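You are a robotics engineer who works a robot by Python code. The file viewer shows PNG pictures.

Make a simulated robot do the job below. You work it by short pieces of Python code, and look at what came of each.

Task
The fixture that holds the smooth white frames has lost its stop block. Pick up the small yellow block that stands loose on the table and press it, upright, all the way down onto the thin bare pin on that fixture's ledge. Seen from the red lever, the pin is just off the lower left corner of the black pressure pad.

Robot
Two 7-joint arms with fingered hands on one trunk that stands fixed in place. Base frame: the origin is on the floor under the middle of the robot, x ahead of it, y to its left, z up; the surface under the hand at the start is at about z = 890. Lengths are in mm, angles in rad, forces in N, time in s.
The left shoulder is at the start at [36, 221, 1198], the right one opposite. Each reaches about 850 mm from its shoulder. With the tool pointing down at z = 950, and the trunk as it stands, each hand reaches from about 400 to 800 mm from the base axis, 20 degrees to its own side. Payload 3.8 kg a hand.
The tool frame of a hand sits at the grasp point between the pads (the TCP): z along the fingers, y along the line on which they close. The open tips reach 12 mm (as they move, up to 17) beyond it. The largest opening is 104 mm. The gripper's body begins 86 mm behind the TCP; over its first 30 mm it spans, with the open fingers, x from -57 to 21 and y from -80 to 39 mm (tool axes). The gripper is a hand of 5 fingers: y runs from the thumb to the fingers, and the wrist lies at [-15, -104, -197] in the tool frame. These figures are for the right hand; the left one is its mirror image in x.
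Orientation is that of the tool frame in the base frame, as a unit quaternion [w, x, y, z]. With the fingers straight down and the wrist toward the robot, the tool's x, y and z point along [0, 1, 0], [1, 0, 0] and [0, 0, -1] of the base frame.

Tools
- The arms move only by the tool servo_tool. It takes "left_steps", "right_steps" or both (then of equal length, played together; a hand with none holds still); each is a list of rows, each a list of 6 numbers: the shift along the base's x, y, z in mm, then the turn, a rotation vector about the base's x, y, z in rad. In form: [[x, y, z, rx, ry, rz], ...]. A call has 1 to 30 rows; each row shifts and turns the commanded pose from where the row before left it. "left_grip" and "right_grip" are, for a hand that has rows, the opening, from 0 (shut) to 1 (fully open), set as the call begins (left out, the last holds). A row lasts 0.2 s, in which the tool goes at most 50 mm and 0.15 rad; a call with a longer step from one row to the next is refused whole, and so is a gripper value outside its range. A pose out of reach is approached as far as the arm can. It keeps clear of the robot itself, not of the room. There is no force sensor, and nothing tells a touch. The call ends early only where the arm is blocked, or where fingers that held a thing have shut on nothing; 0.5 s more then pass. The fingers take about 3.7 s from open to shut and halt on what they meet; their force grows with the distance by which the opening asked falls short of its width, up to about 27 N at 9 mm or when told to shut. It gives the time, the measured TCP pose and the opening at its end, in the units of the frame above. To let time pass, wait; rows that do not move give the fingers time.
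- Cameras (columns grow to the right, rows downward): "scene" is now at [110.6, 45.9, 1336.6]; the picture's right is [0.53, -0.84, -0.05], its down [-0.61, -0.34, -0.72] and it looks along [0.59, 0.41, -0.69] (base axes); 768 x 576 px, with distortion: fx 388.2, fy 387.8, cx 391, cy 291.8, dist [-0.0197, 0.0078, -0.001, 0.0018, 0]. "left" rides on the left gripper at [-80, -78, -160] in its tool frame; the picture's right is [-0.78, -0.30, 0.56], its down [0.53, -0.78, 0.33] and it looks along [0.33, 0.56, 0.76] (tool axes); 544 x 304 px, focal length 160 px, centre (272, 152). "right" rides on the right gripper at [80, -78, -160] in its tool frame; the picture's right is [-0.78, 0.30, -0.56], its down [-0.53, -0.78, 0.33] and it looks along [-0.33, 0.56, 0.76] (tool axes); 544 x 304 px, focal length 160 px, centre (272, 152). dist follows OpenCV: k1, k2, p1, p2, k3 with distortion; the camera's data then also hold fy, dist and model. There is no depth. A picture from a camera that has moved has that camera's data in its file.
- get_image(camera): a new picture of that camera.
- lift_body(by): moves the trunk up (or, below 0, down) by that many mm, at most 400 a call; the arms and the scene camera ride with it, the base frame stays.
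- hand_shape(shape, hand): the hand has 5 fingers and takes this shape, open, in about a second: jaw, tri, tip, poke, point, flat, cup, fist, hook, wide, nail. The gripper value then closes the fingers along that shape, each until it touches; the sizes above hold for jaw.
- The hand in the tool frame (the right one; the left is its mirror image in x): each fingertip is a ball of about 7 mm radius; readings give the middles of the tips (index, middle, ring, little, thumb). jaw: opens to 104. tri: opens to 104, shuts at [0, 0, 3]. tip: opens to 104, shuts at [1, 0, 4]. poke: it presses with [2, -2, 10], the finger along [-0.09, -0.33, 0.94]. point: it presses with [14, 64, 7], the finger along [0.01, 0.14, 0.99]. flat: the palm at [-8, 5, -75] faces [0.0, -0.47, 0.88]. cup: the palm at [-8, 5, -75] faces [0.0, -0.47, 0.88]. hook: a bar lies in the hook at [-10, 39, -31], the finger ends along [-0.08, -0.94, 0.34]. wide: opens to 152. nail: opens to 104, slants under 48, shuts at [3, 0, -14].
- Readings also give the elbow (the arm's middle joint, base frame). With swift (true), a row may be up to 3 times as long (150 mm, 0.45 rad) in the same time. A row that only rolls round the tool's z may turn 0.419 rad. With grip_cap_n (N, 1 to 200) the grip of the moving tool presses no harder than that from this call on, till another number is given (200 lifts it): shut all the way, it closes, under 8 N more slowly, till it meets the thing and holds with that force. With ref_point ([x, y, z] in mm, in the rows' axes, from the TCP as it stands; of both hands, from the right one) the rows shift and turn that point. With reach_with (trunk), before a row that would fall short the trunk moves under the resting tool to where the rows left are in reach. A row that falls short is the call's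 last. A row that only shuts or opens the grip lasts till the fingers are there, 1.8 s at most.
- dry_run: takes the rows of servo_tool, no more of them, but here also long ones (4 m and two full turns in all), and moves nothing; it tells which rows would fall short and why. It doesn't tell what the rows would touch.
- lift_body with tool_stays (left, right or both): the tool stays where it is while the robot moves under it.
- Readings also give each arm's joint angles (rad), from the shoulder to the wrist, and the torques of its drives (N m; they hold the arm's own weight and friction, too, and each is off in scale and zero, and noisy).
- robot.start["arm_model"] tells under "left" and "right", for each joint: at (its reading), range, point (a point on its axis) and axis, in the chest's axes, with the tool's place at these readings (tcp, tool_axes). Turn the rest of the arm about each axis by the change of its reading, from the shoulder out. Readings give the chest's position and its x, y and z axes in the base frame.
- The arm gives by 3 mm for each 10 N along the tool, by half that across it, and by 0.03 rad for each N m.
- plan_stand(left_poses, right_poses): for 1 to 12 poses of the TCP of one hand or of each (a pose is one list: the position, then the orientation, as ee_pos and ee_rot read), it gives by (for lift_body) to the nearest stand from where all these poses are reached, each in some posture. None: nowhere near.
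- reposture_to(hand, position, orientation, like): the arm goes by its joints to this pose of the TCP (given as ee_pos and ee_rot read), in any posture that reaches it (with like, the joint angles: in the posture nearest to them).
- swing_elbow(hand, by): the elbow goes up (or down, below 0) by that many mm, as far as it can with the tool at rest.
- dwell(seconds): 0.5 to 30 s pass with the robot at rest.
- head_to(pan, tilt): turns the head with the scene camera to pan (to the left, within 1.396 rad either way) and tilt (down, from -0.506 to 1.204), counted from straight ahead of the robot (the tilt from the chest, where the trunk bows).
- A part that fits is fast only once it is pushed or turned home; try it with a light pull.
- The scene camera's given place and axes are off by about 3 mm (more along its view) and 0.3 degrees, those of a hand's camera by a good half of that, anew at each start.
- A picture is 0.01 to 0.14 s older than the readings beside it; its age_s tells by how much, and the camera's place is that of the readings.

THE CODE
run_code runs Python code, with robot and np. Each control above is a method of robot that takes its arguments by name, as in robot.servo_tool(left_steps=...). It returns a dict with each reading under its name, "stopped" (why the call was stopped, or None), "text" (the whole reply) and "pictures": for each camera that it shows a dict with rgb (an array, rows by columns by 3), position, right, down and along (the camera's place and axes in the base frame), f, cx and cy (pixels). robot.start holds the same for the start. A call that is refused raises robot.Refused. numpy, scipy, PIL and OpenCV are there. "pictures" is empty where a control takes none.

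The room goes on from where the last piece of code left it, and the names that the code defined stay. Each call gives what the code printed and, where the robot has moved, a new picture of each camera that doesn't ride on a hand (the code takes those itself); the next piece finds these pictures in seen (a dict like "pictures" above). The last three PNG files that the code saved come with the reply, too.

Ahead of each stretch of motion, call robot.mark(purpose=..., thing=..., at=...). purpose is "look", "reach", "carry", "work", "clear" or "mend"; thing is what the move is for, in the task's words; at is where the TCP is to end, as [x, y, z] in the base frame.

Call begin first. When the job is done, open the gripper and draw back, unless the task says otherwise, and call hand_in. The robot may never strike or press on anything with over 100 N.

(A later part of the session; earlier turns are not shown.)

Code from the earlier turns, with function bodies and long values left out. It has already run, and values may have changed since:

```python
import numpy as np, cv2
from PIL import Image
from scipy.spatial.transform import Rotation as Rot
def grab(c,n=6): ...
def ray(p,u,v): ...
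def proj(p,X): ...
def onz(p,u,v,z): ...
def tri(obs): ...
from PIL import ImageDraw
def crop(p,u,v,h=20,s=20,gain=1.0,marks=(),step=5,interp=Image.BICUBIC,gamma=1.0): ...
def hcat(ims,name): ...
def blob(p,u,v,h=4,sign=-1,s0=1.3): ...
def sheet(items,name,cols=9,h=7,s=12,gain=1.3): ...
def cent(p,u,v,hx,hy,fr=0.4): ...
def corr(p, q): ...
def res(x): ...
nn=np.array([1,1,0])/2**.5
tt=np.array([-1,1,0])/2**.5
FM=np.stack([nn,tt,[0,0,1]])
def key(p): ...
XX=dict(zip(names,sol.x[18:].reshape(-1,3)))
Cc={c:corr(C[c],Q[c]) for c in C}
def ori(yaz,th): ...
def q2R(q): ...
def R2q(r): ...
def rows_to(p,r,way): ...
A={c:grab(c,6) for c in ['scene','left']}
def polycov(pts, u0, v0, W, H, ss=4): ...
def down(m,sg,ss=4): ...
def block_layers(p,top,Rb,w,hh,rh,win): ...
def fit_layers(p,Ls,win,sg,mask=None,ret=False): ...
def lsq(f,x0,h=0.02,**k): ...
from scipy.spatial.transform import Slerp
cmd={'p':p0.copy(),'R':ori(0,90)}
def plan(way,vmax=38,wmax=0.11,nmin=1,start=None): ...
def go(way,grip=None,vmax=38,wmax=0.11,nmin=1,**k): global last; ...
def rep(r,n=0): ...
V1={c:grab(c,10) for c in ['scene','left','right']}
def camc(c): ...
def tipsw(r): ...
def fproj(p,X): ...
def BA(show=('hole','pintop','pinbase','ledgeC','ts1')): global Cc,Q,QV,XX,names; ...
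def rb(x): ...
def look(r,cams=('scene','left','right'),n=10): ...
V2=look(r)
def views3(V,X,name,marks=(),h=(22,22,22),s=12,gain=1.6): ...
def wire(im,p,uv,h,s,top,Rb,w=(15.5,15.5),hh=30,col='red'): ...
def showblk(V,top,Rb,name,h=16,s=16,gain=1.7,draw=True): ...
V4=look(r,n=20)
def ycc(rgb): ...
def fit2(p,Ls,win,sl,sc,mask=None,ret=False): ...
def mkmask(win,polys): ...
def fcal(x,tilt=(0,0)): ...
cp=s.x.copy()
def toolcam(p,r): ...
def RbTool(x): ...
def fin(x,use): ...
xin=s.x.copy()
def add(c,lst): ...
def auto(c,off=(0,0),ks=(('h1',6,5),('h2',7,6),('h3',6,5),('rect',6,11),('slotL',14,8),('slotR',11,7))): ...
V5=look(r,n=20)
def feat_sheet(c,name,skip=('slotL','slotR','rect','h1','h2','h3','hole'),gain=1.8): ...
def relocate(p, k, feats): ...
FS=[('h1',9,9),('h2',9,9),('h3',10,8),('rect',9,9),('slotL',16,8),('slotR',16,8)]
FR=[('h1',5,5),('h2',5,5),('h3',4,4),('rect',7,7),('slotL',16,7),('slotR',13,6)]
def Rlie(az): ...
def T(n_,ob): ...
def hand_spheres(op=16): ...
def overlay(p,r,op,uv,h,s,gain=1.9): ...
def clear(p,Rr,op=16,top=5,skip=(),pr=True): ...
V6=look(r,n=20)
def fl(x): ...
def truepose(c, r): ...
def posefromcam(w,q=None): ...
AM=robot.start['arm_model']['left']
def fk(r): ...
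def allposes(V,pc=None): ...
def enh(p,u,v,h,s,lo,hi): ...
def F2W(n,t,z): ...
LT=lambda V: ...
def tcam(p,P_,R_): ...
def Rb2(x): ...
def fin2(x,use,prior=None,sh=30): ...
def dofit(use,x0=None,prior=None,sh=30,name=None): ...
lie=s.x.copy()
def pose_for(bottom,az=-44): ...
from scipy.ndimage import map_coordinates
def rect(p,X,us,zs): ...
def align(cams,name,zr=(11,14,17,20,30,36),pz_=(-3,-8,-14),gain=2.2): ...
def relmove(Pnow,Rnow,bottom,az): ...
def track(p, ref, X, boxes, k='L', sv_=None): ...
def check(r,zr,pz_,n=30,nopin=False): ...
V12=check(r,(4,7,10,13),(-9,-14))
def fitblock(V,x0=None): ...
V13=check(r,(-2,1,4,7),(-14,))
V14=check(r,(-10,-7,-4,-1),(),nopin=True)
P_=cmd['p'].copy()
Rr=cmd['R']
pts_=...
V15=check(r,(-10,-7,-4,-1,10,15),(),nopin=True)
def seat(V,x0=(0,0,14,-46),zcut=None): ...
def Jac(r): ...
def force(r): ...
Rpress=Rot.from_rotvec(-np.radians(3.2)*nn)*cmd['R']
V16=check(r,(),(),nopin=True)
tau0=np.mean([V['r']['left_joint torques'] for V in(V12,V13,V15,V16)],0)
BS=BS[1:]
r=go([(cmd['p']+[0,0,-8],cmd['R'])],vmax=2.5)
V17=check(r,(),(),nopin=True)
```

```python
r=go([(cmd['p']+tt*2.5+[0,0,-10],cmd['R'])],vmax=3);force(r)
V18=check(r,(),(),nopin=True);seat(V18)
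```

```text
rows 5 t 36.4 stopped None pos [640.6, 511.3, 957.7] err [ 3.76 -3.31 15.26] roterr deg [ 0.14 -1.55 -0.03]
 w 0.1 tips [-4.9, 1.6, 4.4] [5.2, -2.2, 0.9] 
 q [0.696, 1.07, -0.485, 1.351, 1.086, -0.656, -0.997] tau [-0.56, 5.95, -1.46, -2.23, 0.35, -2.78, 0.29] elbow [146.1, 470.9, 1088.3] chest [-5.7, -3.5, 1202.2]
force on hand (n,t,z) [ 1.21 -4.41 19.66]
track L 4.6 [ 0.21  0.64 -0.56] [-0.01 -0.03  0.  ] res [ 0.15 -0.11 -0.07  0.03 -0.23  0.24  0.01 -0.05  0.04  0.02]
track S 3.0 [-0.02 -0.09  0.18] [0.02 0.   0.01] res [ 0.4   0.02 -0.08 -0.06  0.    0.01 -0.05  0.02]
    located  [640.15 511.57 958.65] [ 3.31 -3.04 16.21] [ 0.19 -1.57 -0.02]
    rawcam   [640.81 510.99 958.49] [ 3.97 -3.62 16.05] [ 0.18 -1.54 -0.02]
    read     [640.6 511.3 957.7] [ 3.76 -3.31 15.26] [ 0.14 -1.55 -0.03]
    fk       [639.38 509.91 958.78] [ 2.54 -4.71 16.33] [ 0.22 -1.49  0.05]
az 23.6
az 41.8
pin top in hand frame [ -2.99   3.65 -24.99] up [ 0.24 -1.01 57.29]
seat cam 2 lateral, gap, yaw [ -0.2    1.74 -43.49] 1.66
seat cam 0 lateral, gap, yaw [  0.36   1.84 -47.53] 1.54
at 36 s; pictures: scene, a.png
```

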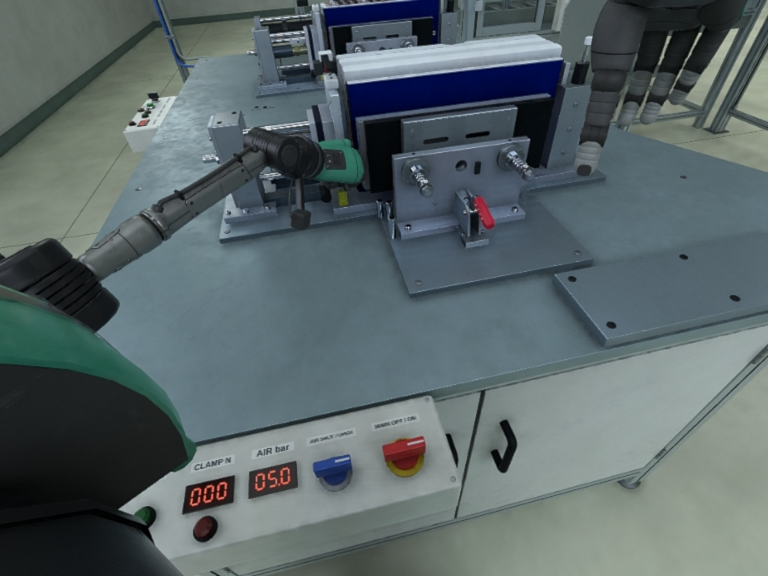

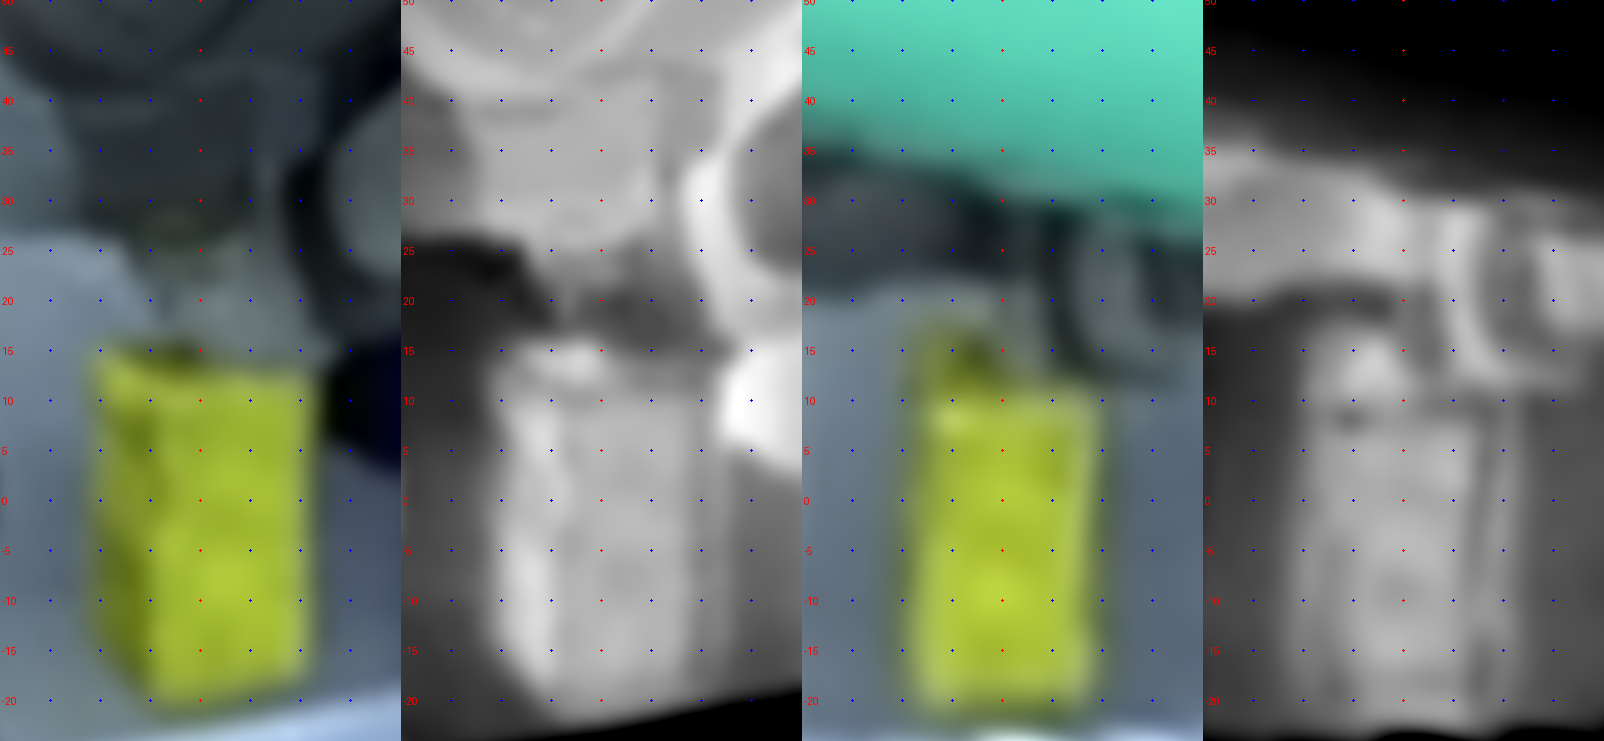

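```python
r=go([(cmd['p']+tt*3.5+[0,0,-5.5],cmd['R'])],vmax=3);force(r)
V19=check(r,(),(),nopin=True);seat(V19)
def vprof(V,key,u0,u1,ch):
    im,e,az=rect(V[key],XX['pintop'],np.arange(u0,u1,.2),np.arange(-10,-30,-1.));Y,Cb=ycc(im)
    return np.round({'Y':Y,'C':-Cb}[ch].mean(1)).astype(int)
for k in('Lc','Sc'):
    for n_,V in[(13,V13),(15,V15),(16,V16),(17,V17),(18,V18),(19,V19)]:print(k,n_,vprof(V,k,-1,1,'Y'),vprof(V,k,-1,1,'C')[6:16])
```

```text
rows 3 t 37.4 stopped None pos [638.4, 511.4, 957.3] err [ 4.04 -5.69 20.36] roterr deg [ 0.16 -1.98  0.05]
 w 0.1 tips [-4.9, 1.6, 4.4] [5.3, -2.8, -0.3] 
 q [0.684, 1.073, -0.48, 1.351, 1.094, -0.641, -1.004] tau [-4.84, 6.09, -4.43, -4.77, 0.1, -4.23, 0.38] elbow [141.2, 470.7, 1088.8] chest [-7.3, -3.2, 1200.9]
force on hand (n,t,z) [ 0.97 -7.68 26.19]
track L 7.0 [-0.09  0.4  -0.02] [ 0.01 -0.14  0.05] res [ 0.09 -0.31 -0.13  0.15 -0.21  0.17 -0.01 -0.03  0.12 -0.01]
track S 2.3 [-0.   -0.12  0.27] [ 0.01 -0.    0.01] res [ 0.29  0.03 -0.09 -0.07 -0.01 -0.01 -0.02  0.04]
    located  [639.46 512.44 958.75] [ 5.1  -4.65 21.81] [ 0.16 -2.07 -0.06]
    rawcam   [639.35 512.14 958.13] [ 4.99 -4.94 21.18] [ 0.1  -1.94 -0.02]
    read     [638.4 511.4 957.3] [ 4.04 -5.69 20.36] [ 0.16 -1.98  0.05]
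    fk       [637.31 511.65 956.46] [ 2.95 -5.44 19.52] [ 0.2  -1.92 -0.04]
az 23.2
az 41.9
pin top in hand frame [ -2.06   3.35 -25.1 ] up [ 0.62 -0.68 57.29]
seat cam 2 lateral, gap, yaw [ -0.24   2.01 -45.23] 1.99
seat cam 0 lateral, gap, yaw [  0.33   1.77 -47.47] 1.52
Lc 13 [58 65 68 72 80 89 92 86 74 61 54 52 55 63 77 89 91 88 85 83] [-9 -8 -7 -6 -6 -5 -6 -6 -7 -9]
Lc 15 [79 78 76 74 73 72 71 71 70 68 63 57 51 52 62 79 93 97 93 87] [28 27 26 23 19 14  9  4 -1 -4]
Lc 16 [80 80 79 78 77 77 76 75 74 71 66 58 55 60 73 85 90 89 86 85] [30 29 27 23 18 12  6  0 -4 -7]
Lc 17 [78 77 76 75 74 73 72 71 69 66 60 55 56 67 81 90 91 87 83 82] [28 27 25 21 16 10  4 -1 -5 -8]
Lc 18 [76 75 74 73 72 71 71 70 67 62 56 51 55 70 86 93 90 84 81 81] [27 26 23 19 13  8  2 -2 -5 -8]
Lc 19 [76 75 75 74 73 73 72 70 67 60 53 50 57 73 89 94 90 84 81 80] [28 26 23 18 12  6  1 -3 -7 -9]
Sc 13 [57 65 74 83 89 90 87 80 70 62 58 56 56 59 71 88 99 97 89 83] [-7 -7 -7 -7 -6 -7 -7 -8 -8 -9]
Sc 15 [86 85 83 80 77 75 74 74 74 71 64 57 52 53 64 81 96 98 91 85] [29 27 25 21 17 12  8  3 -1 -5]
Sc 16 [ 86  85  83  80  76  75  74  75  74  70  63  55  50  52  65  86 100  99  90  84] [29 27 24 21 17 12  7  2 -2 -5]
Sc 17 [ 85  84  82  79  76  75  75  76  76  71  61  51  44  47  66  92 107 102  89  82] [29 28 25 22 18 13  8  4 -1 -5]
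Sc 18 [ 85  83  81  78  76  75  75  75  73  66  58  51  52  70  98 117 112  95  83  81] [28 26 23 20 16 11  6  2 -2 -5]
Sc 19 [85 83 80 78 76 76 77 77 74 68 61 53 50 54 66 78 85 87 86 84] [29 27 24 21 16 12  7  2 -2 -5]
at 39 s; pictures: scene, a.png
```

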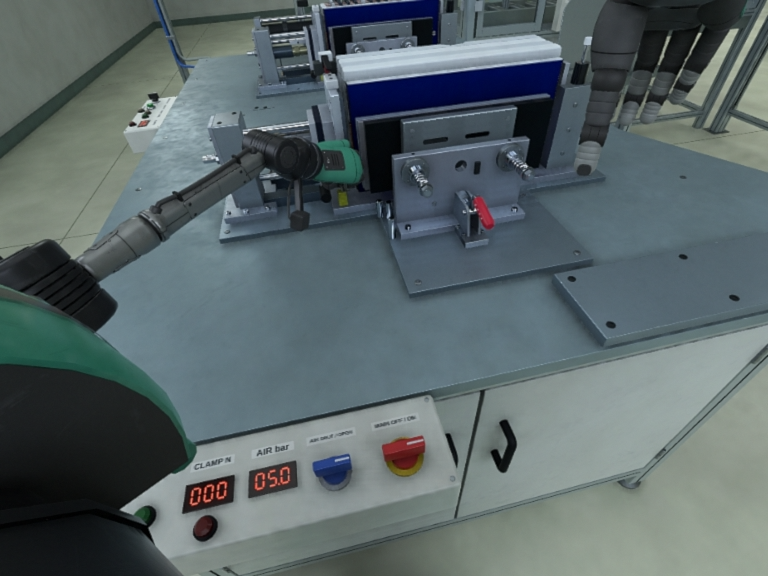

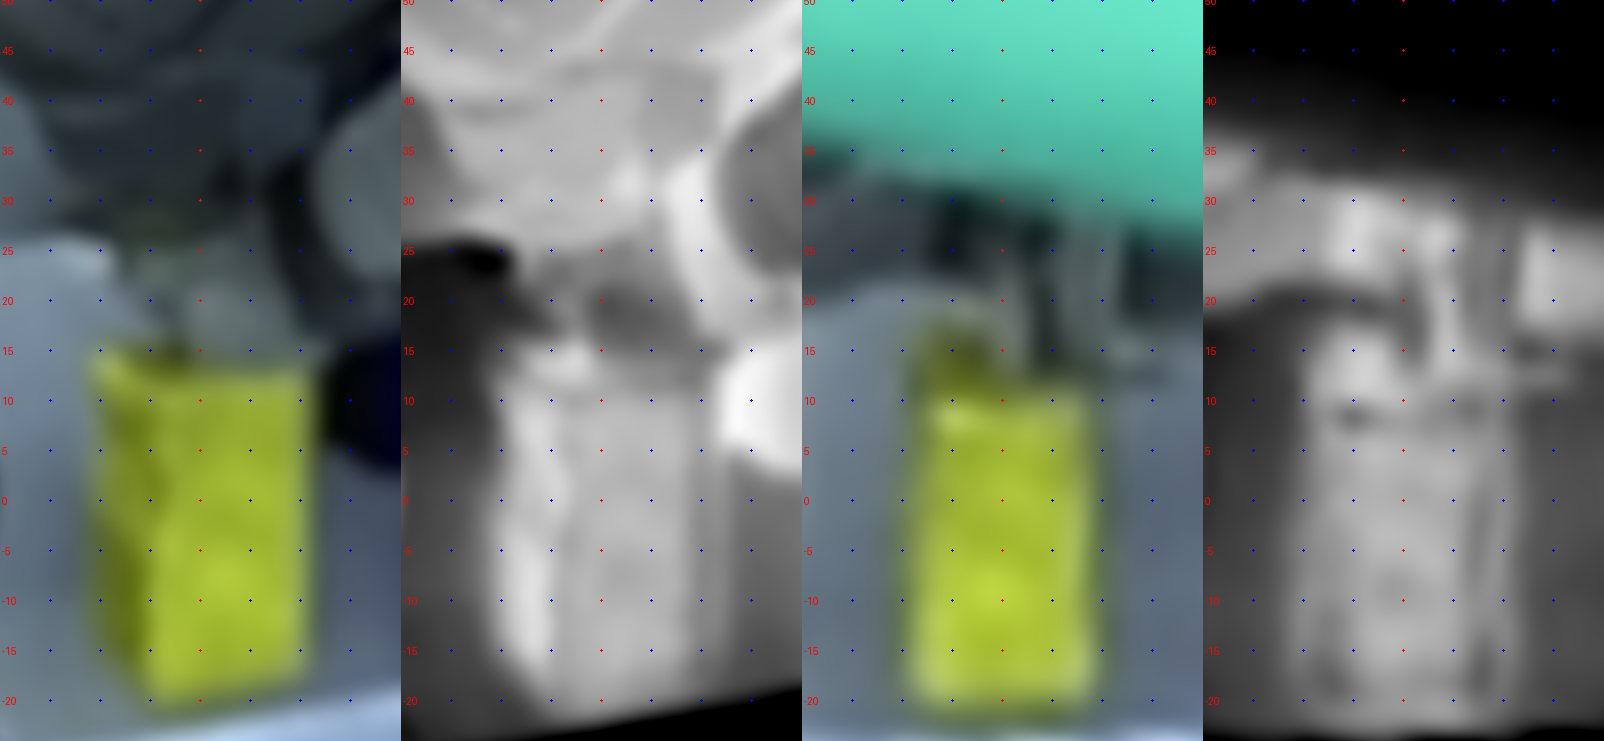

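```python
thumbT=np.array([0,-15,3.3])
P14=np.array([639.2,514.5,947.6]);R14=V13['R']
th14=P14+R14.apply(thumbT);print('thumb',FM@(th14-XX['pinbase']))
for roll,pitch,yaw in[(0,0,0),(5,6,0),(6,8,0),(6,10,3),(6,12,6)]:
    dR=Rot.from_rotvec([0,0,np.radians(yaw)])*Rot.from_rotvec(np.radians(roll)*nn)*Rot.from_rotvec(-np.radians(pitch)*tt)
    Rt=dR*R14;Pt=th14-nn*(1.5+yaw*.25)-Rt.apply(thumbT)
    print(roll,pitch,yaw,Pt,'index',FM@(Pt+Rt.apply([0,14,4])-XX['pinbase']),clear(Pt-tt*1,Rt,21,6))
```

```text
thumb [ 0.24 14.93 29.68]
0 0 0 [638.14 513.44 947.6 ] index [ -0.02 -13.94  27.18] [(-0.4, 'stud', 'thumb'), (6.5, 'padback', 'ring'), (8.1, 'whitebar', 'index'), (8.6, 'padback', 'middle'), (8.9, 'pad', 'middle'), (9.1, 'pad', 'index')]
5 6 0 [638.08 513.33 946.06] index [  0.24 -13.63  24.81] [(-0.3, 'stud', 'thumb'), (7.0, 'pad', 'middle'), (7.0, 'padback', 'ring'), (8.5, 'padback', 'little'), (9.0, 'pad', 'ring'), (9.1, 'pad', 'index')]
6 8 0 [638.04 513.32 945.72] index [  0.32 -13.54  24.37] [(-0.3, 'stud', 'thumb'), (6.9, 'pad', 'middle'), (7.8, 'padback', 'ring'), (8.7, 'pad', 'ring'), (9.3, 'pad', 'index'), (9.5, 'padback', 'little')]
6 10 3 [638.11 513.27 945.65] index [  1.14 -13.42  24.43] [(-0.3, 'stud', 'thumb'), (5.8, 'pad', 'middle'), (7.1, 'padback', 'ring'), (7.4, 'pad', 'index'), (7.7, 'pad', 'ring'), (8.9, 'whitebar', 'index')]
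6 12 6 [638.16 513.25 945.57] index [  1.95 -13.22  24.48] [(-0.3, 'stud', 'thumb'), (4.7, 'pad', 'middle'), (5.5, 'pad', 'index'), (6.4, 'padback', 'ring'), (6.6, 'pad', 'ring'), (7.7, 'padback', 'index')]
at 39 s; pictures: none, as the robot has not moved
```

```python
robot.mark(purpose='work',thing='small yellow block (light pull check)',at=[638,513,945])
pup=cmd['p']-tt*6+[0,0,25.5]
r=go([(pup,cmd['R'])],vmax=8)
dR=Rot.from_rotvec(np.radians(3)*nn)*Rot.from_rotvec(-np.radians(4)*tt)
Rt=dR*R14;Pt=th14-nn*1.5+[0,0,-2.0]-Rt.apply(thumbT);print(Pt,clear(Pt-tt*.6,Rt,21,4))
Pc=Pt-[0.9,0.4,0.1]-tt*.6;Rc=dR*Rr
sl=Slerp([0,1],Rot.concatenate([cmd['R'],Rc]))
top_=np.array([Pc[0],Pc[1],pup[2]-1])
wp=[(pup+(top_-pup)*u,sl(u)) for u in(.15,.35,.6,.85,1)]+[(top_+(Pc-top_)*u,Rc) for u in(.12,.4,.7,.9,1)]
r=robot.servo_tool(left_steps=rows_to(cmd['p'],cmd['R'],wp),left_grip=0.2,grip_cap_n=3);cmd['p'],cmd['R']=wp[-1];last=r;rep(r,10);force(r)
V20=check(r,(),(),nopin=True);seat(V20,zcut=0)
hcat([crop(V20['scene'],340,190,24,13,2.2),crop(V20['left'],285,186,28,12,2.2)],'c.png')
```

```text
rows 5 t 40.1 stopped None pos [639.4, 514.2, 963.4] err [0.8  1.36 0.96] roterr deg [ 0.18 -0.07  0.01]
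 w 0.1 tips [-6.1, 2.6, 3.5] [4.7, -2.7, 0.1] 
 q [0.721, 1.072, -0.487, 1.354, 1.086, -0.703, -0.993] tau [13.0, 8.26, 7.17, 3.32, -0.03, 0.93, -0.06] elbow [146.0, 472.8, 1093.3] chest [-5.2, -0.3, 1203.4]
[638.11 513.35 944.66] [(-1.6, 'stud', 'thumb'), (7.0, 'padback', 'ring'), (8.0, 'pad', 'middle'), (9.0, 'padback', 'little')]
rows 10 t 42.6 stopped None pos [638.6, 511.2, 945.1] err [ 0.97 -1.33  0.54] roterr deg [-0.12 -0.27 -0.01]
 w 21.4 tips [0.1, 18.6, 3.8] [1.1, -17.1, 3.3] 
 q [0.716, 1.051, -0.532, 1.372, 0.916, -0.702, -0.939] tau [11.82, 8.17, 6.41, 2.91, -0.03, 0.57, 0.09] elbow [151.0, 466.7, 1087.2] chest [-5.2, -0.7, 1203.4]
force on hand (n,t,z) [ 0.69 -1.12  1.67]
track L 13.4 [ 0.03  0.38 -0.08] [-0.03 -0.33  0.01] res [ 0.15 -0.4  -0.18  0.1  -0.38  0.26 -0.05  0.    0.23 -0.03]
track S 0.4 [ 0.02 -0.09  0.03] [ 0.01 -0.01  0.01] res [ 0.02 -0.06 -0.04  0.02  0.   -0.03  0.02  0.06]
    located  [639.84 512.34 946.76] [ 2.2  -0.19  2.2 ] [ 0.07 -0.56 -0.07]
    rawcam   [639.6  512.16 945.59] [ 1.97 -0.37  1.03] [ 0.01 -0.24  0.01]
    read     [638.6 511.2 945.1] [ 0.97 -1.33  0.54] [-0.12 -0.27 -0.01]
    fk       [638.1  511.23 947.57] [ 0.47 -1.3   3.01] [-0.1  -0.28  0.09]
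az 25.4
az 41.8
pin top in hand frame [ -0.61   2.32 -13.43] up [-6.49  2.37 56.88]
seat cam 2 lateral, gap, yaw [  1.26   2.27 -49.36] 1.42
seat cam 0 lateral, gap, yaw [  1.24   2.01 -47.32] 1.26
at 43 s; pictures: scene, a.png, c.png
```

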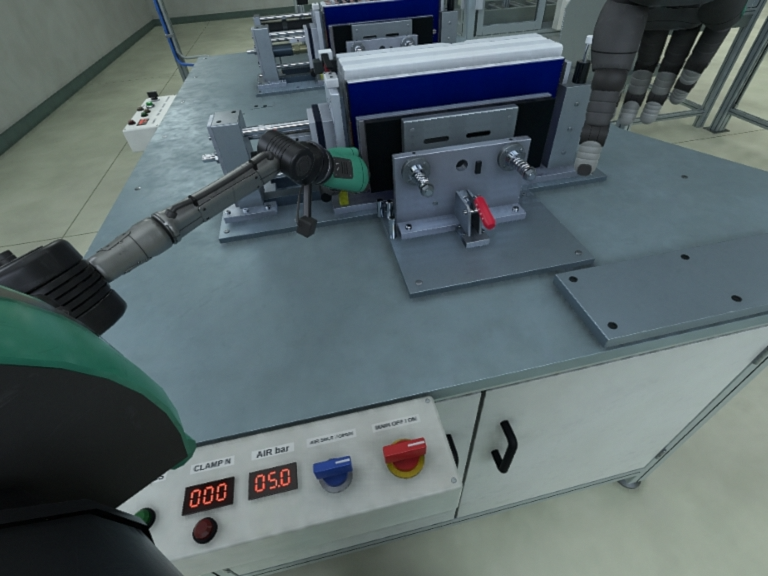

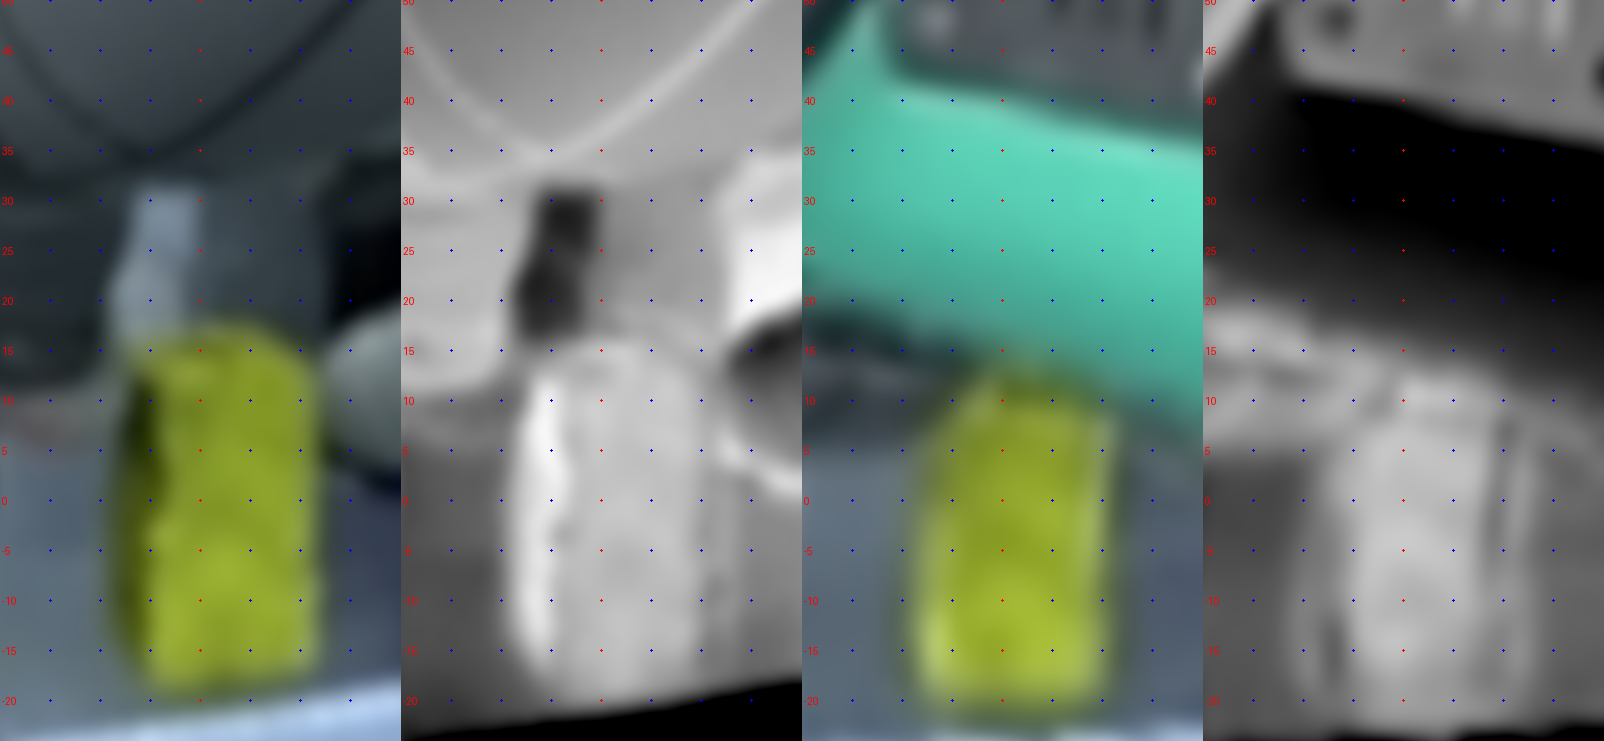

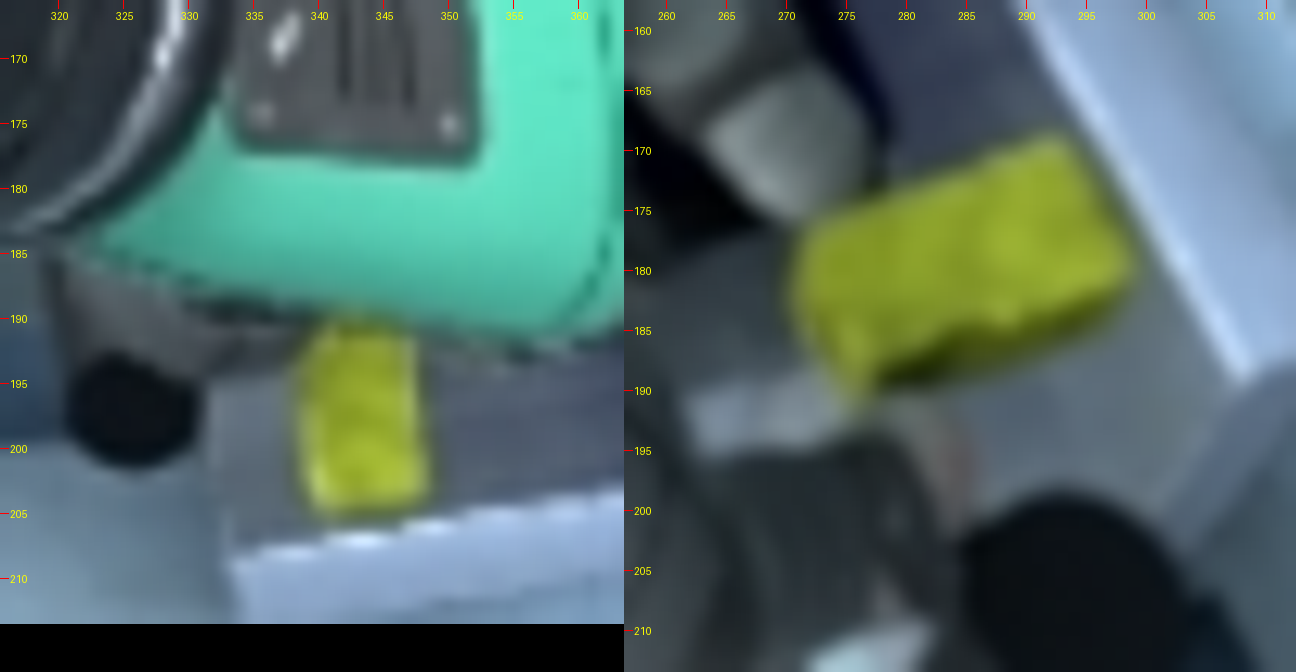

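```python
def facetex(p,top,Rb,face,w=15.8,H=30.3,m=3,res=.2):
    # face: 0..3 side with normal at block azimuth 90*face; 'top'
    if face=='top':
        a=np.arange(-w/2-m,w/2+m,res);U,Vv=np.meshgrid(a,a[::-1]);X=np.c_[U.ravel(),Vv.ravel(),0*U.ravel()]
    else:
        a=np.arange(-w/2-m,w/2+m,res);b=np.arange(m,-H-m,-res);U,Vv=np.meshgrid(a,b)
        X=Rot.from_euler('z',90*face,degrees=True).apply(np.c_[0*U.ravel()+w/2,U.ravel(),Vv.ravel()])
    uv=fproj(p,top+Rb.apply(X));return map_coordinates(ycc(p['rgb'])[0],[uv[:,1],uv[:,0]],order=3).reshape(U.shape)
def texim(T,lab,k=.2,sc=2):
    c=np.median(T[25:-25,25:-25]);I=Image.fromarray(np.clip(128+(T/c-1)/k*128,0,255).astype(np.uint8)).convert('RGB');I=I.resize((int(I.width*sc),int(I.height*sc)),Image.BICUBIC)
    d=ImageDraw.Draw(I);d.text((2,2),lab,fill='red');d.rectangle([15*sc,15*sc,I.width-15*sc,I.height-15*sc],outline='blue');return I
Rs=Rot.from_euler('z',18.3,degrees=True);top0=XX['hole']
SA=relocate(A['scene'],'S',FS);S1=relocate(V1['scene'],'S',FS);S2=relocate(V2['scene'],'S',FS);R1=relocate(V1['right'],'R',FR);R2=relocate(V2['right'],'R',FR)
S4=relocate(V4['scene'],'S',FS);R4=relocate(V4['right'],'R',FR)
top4=tri([(S4,365.9,247.2),(R4,74.2,139.6),(Cc['L4'],278,178.6)])[0];Rb4=q2R(V4['r']['left_ee_rot'])*RbTool(xin)
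S5=relocate(V5['scene'],'S',FS);R5=relocate(V5['right'],'R',FR);S6=relocate(V6['scene'],'S',FS)
LY=[(S5,(437,232,26,22),0),(R5,(160,110,21,17),1),(Cc['L5'],(348,171,28,22),2),(Cc['L6'],(283,169,31,26),2)]
lie=lsq(fl,lie).x;Rl_=Rlie(lie[3]);print(lie)
top15=XX['pintop']+[0,0,13.9];Rb15=Rot.from_euler('z',-43,degrees=True)
row1=[texim(facetex(p,t_,R_,f),l,sc=1.8) for p,t_,R_,f,l in[(Cc['S'],top0,Rs,2,'A S0'),(SA,top0,Rs,2,'A SA'),(S1,top0,Rs,2,'A S1'),(Cc['L2'],top0,Rs,2,'A L2'),(Cc['L'],top0,Rs,2,'A L0'),(Cc['L'],top0,Rs,1,'D L0'),(R4,top4,Rb4,3,'B R4'),(S4,top4,Rb4,3,'B S4')]]
row2=[texim(facetex(p,t_,R_,f),l,sc=1.8) for p,t_,R_,f,l in[(Cc['L7'],lie[:3],Rl_,1,'F L7'),(Cc['L6'],lie[:3],Rl_,1,'F L6'),(S5,lie[:3],Rl_,1,'F S5'),(V15['Lc'],top15,Rb15,3,'F L15'),(V15['Sc'],top15,Rb15,3,'F S15'),(S5,lie[:3],Rl_,0,'Lf S5'),(S6,lie[:3],Rl_,0,'Lf S6'),(V15['Lc'],top15,Rb15,2,'Lf L15')]]
def grid(rows,name):
    W=max(sum(i.width for i in r_) for r_ in rows);H=sum(max(i.height for i in r_) for r_ in rows);o=Image.new('RGB',(W,H));y=0
    for r_ in rows:
        x=0
        for i in r_:o.paste(i,(x,y));x+=i.width
        y+=max(i.height for i in r_)
    o.save(name)
grid([row1,row2],'a.png')
row3=[texim(facetex(p,t_,R_,'top'),l,sc=2.5) for p,t_,R_,l in[(Cc['S'],top0,Rs,'S0'),(Cc['R'],top0,Rs,'R0'),(Cc['L1'],top0,Rs,'L1'),(Cc['L2'],top0,Rs,'L2'),(Cc['L4'],top4,Rb4,'L4'),(R4,top4,Rb4,'R4')]]
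row4=[texim(facetex(p,t_,R_,'top'),l,k=.5,sc=2.5) for p,t_,R_,l in[(V15['Sc'],top15,Rb15,'S15'),(V15['Lc'],top15,Rb15,'L15'),(Cc['L5'],lie[:3],Rl_,'L5'),(S5,lie[:3],Rl_,'S5')]]
grid([row3,row4],'b.png')
```

```text
S 6 1.517491185278322 [ 0.    0.14 -0.25] [ 0.   -0.   -0.01]
S 6 1.1780049637134886 [-0.06  0.14 -0.2 ] [-0. -0. -0.]
S 6 1.1197225517636278 [-0.06  0.13 -0.25] [ 0. -0. -0.]
R 6 2.218358584228711 [ 0.1  -0.24  0.17] [0.   0.01 0.04]
R 6 3.26457875639591 [ 0.09 -0.28  0.26] [-0.    0.01  0.05]
S 6 1.611991752447711 [-0.09  0.19 -0.33] [-0.  0. -0.]
R 6 1.7886449520367338 [ 0.07 -0.25  0.19] [0.01 0.01 0.03]
S 6 2.837605977880165 [-0.08  0.16 -0.41] [-0.   -0.01 -0.02]
R 6 1.6573182232093409 [ 0.09 -0.24  0.03] [0.01 0.01 0.04]
S 6 3.4773494731860994 [-0.1   0.16 -0.43] [ 0.   -0.01 -0.02]
[619.11 279.3  911.71 140.22  30.54  16.31  14.68]
at 43 s; pictures: a.png, b.png
```

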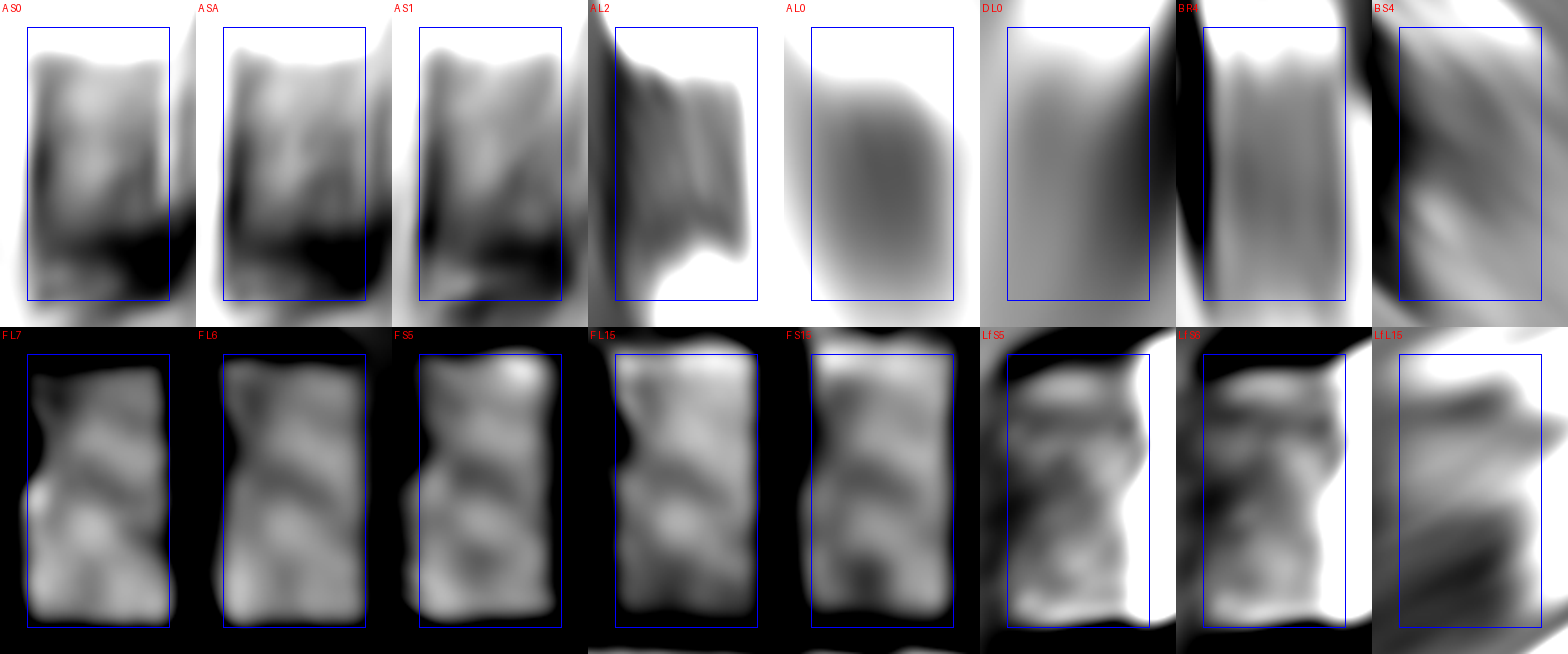

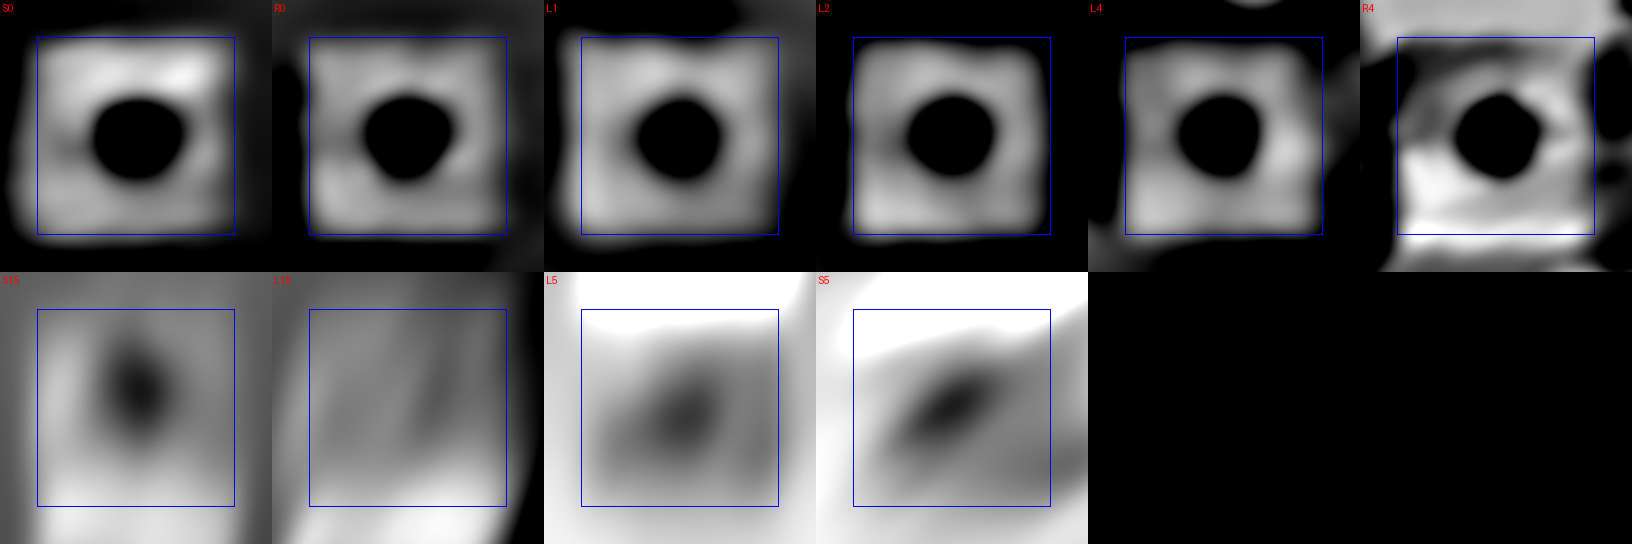

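```python
def facergb(p,top,Rb,face,ch):
    q=dict(p);q['rgb']=np.repeat((p['rgb']@np.array(ch))[...,None],3,2);return facetex(q,top,Rb,face)
def hp(T,y0=35,x0=27):
    T=np.log(T[y0:-y0,x0:-x0]);yy,xx=np.mgrid[-1:1:T.shape[0]*1j,-1:1:T.shape[1]*1j]
    Am=np.stack([np.ones(T.size),xx.ravel(),yy.ravel(),(xx*yy).ravel(),(xx*xx).ravel()],1)
    return T-(Am@np.linalg.lstsq(Am,T.ravel(),rcond=None)[0]).reshape(T.shape)
TA=np.mean([facetex(p,top0,Rs,2) for p in(Cc['S'],SA,S1)],0)
def sh_(T,lab):
    I=Image.fromarray(np.clip(128+T/T.std()*45,0,255).astype(np.uint8)).convert('RGB');I=I.resize((I.width*4,I.height*4),Image.BICUBIC);ImageDraw.Draw(I).text((3,3),lab,fill='red');return I
ims=[sh_(hp(TA,27),'A start')]
for lab,f,ps in[('Lf',0,(S5,S6)),('F',1,(S5,S6,Cc['L7']))]:
    for nm,op in[('same',lambda T:T),('rot180',lambda T:T[::-1,::-1]),('mirrorLR',lambda T:T[:,::-1]),('mirrorUD',lambda T:T[::-1])]:
        T=op(np.mean([facetex(p,lie[:3],Rl_,f) for p in ps],0));a=hp(TA)
        best=max((np.corrcoef(a.ravel(),hp(np.roll(T,(dy,dx),(0,1))).ravel())[0,1],dy*.2,dx*.2) for dy in range(-8,9,2) for dx in range(-8,9,2))
        print(lab,nm,np.round(best,2))
        if nm in('same','rot180'):ims.append(sh_(hp(T,27),lab+' '+nm))
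hcat(ims,'a.png')
```

```text
Lf same [ 0.28 -1.6  -1.6 ]
Lf rot180 [-0.14  1.2  -0.4 ]
Lf mirrorLR [-0.14 -0.8   1.6 ]
Lf mirrorUD [0.  1.6 0.4]
F same [ 0.07 -1.6   1.6 ]
F rot180 [ 0.  -1.2  1.6]
F mirrorLR [ 0.32 -1.6  -1.2 ]
F mirrorUD [-0.22  1.6   1.6 ]
at 43 s; pictures: a.png
```

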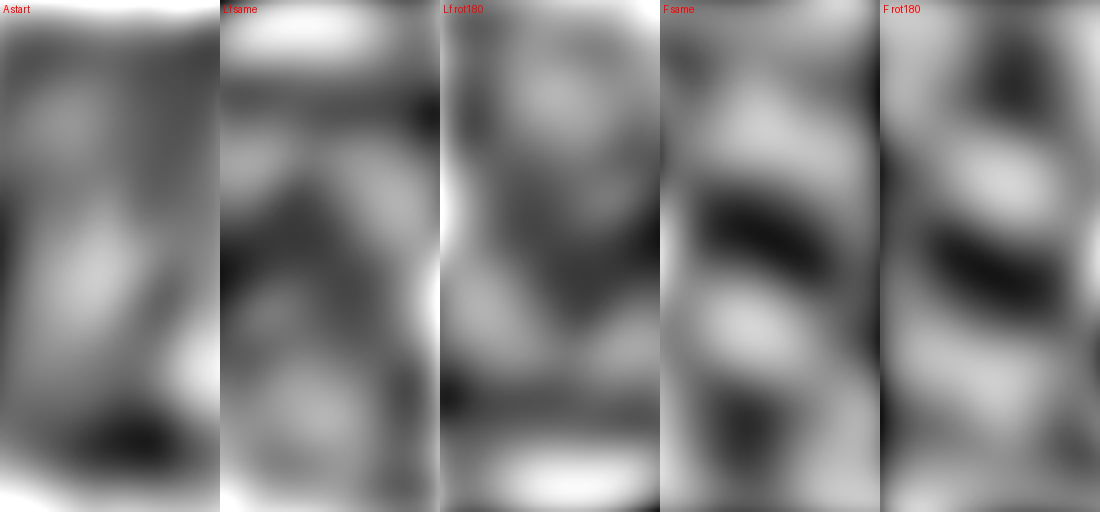

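```python
robot.mark(purpose='work',thing='small yellow block (light pull check)',at=[638,513,950])
r=go([(cmd['p']+tt*.8,cmd['R'])],grip=0.0,nmin=5,grip_cap_n=4);force(r)
V21=check(r,(),(),nopin=True);seat(V21,zcut=0);Image.open('a.png').save('b.png')
r=go([(cmd['p']+[0,0,5.5],cmd['R'])],vmax=2);force(r)
V22=check(r,(),(),nopin=True);seat(V22,zcut=0)
hcat([crop(V21['left'],285,186,28,12,2.2),crop(V22['left'],285,186,28,12,2.2)],'c.png')
```

```text
rows 5 t 44.4 stopped None pos [637.1, 511.9, 945.2] err [ 0.03 -1.2   0.64] roterr deg [-0.03 -0.23  0.03]
 w 12.7 tips [-0.8, 13.6, 4.7] [0.2, -15.0, 3.3] 
 q [0.709, 1.056, -0.531, 1.377, 0.92, -0.698, -0.937] tau [12.66, 7.72, 6.56, 2.64, -0.15, 0.72, -0.01] elbow [145.3, 469.0, 1086.3] chest [-5.1, -0.5, 1203.4]
force on hand (n,t,z) [-1.34 -0.16  2.03]
track L 13.9 [ 0.05  0.7  -0.4 ] [-0.03 -0.25  0.07] res [ 0.1  -0.27 -0.25  0.24 -0.32  0.25 -0.03 -0.    0.37 -0.05]
track S 0.5 [ 0.01 -0.1   0.03] [ 0.02 -0.01  0.01] res [-0.03 -0.08  0.03  0.03  0.02 -0.01 -0.02  0.04]
    located  [638.73 513.02 945.98] [ 1.67 -0.07  1.42] [ 0.02 -0.53 -0.04]
    rawcam   [638.93 512.54 944.86] [ 1.86 -0.56  0.29] [-0.09 -0.3   0.03]
    read     [637.1 511.9 945.2] [ 0.03 -1.2   0.64] [-0.03 -0.23  0.03]
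    fk       [636.63 511.34 946.14] [-0.43 -1.76  1.58] [-0.22 -0.26  0.03]
az 25.1
az 41.8
pin top in hand frame [  0.56   2.63 -12.52] up [-6.47  2.32 56.89]
seat cam 2 lateral, gap, yaw [  0.91   2.3  -49.21] 1.55
seat cam 0 lateral, gap, yaw [  0.48   1.72 -47.27] 1.37
rows 4 t 45.5 stopped None pos [638.4, 512.1, 951.1] err [ 1.33 -1.    1.04] roterr deg [-0.03 -0.23  0.03]
 w 12.7 tips [-0.8, 13.6, 4.7] [0.2, -15.0, 3.3] 
 q [0.717, 1.058, -0.529, 1.379, 0.923, -0.71, -0.941] tau [13.28, 8.22, 7.47, 3.43, -0.05, 0.97, -0.06] elbow [147.2, 469.7, 1088.8] chest [-5.0, -0.3, 1203.4]
force on hand (n,t,z) [ 0.31 -0.42 -0.4 ]
track L 16.5 [0.04 0.14 0.88] [-0.03 -0.15 -0.01] res [ 0.25 -0.25 -0.56  0.02 -0.57  0.38 -0.05  0.02  0.29 -0.01]
track S 0.4 [-0.01 -0.07  0.01] [ 0.01 -0.01  0.01] res [ 0.02 -0.09 -0.02  0.03  0.01 -0.   -0.01  0.04]
    located  [639.54 513.38 950.4 ] [2.47 0.29 0.34] [-0.12 -0.32 -0.06]
    rawcam   [638.6  513.07 950.17] [ 1.54 -0.03  0.1 ] [-0.14 -0.16 -0.05]
    read     [638.4 512.1 951.1] [ 1.33 -1.    1.04] [-0.03 -0.23  0.03]
    fk       [636.95 512.24 950.69] [-0.11 -0.86  0.63] [-0.11 -0.16  0.04]
az 25.1
az 41.8
pin top in hand frame [  0.74   1.71 -16.91] up [-6.54  2.07 56.89]
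seat cam 2 lateral, gap, yaw [  0.65   6.29 -50.3 ] 1.25
seat cam 0 lateral, gap, yaw [  0.49   5.86 -46.42] 1.34
at 46 s; pictures: scene, b.png, a.png, c.png
```

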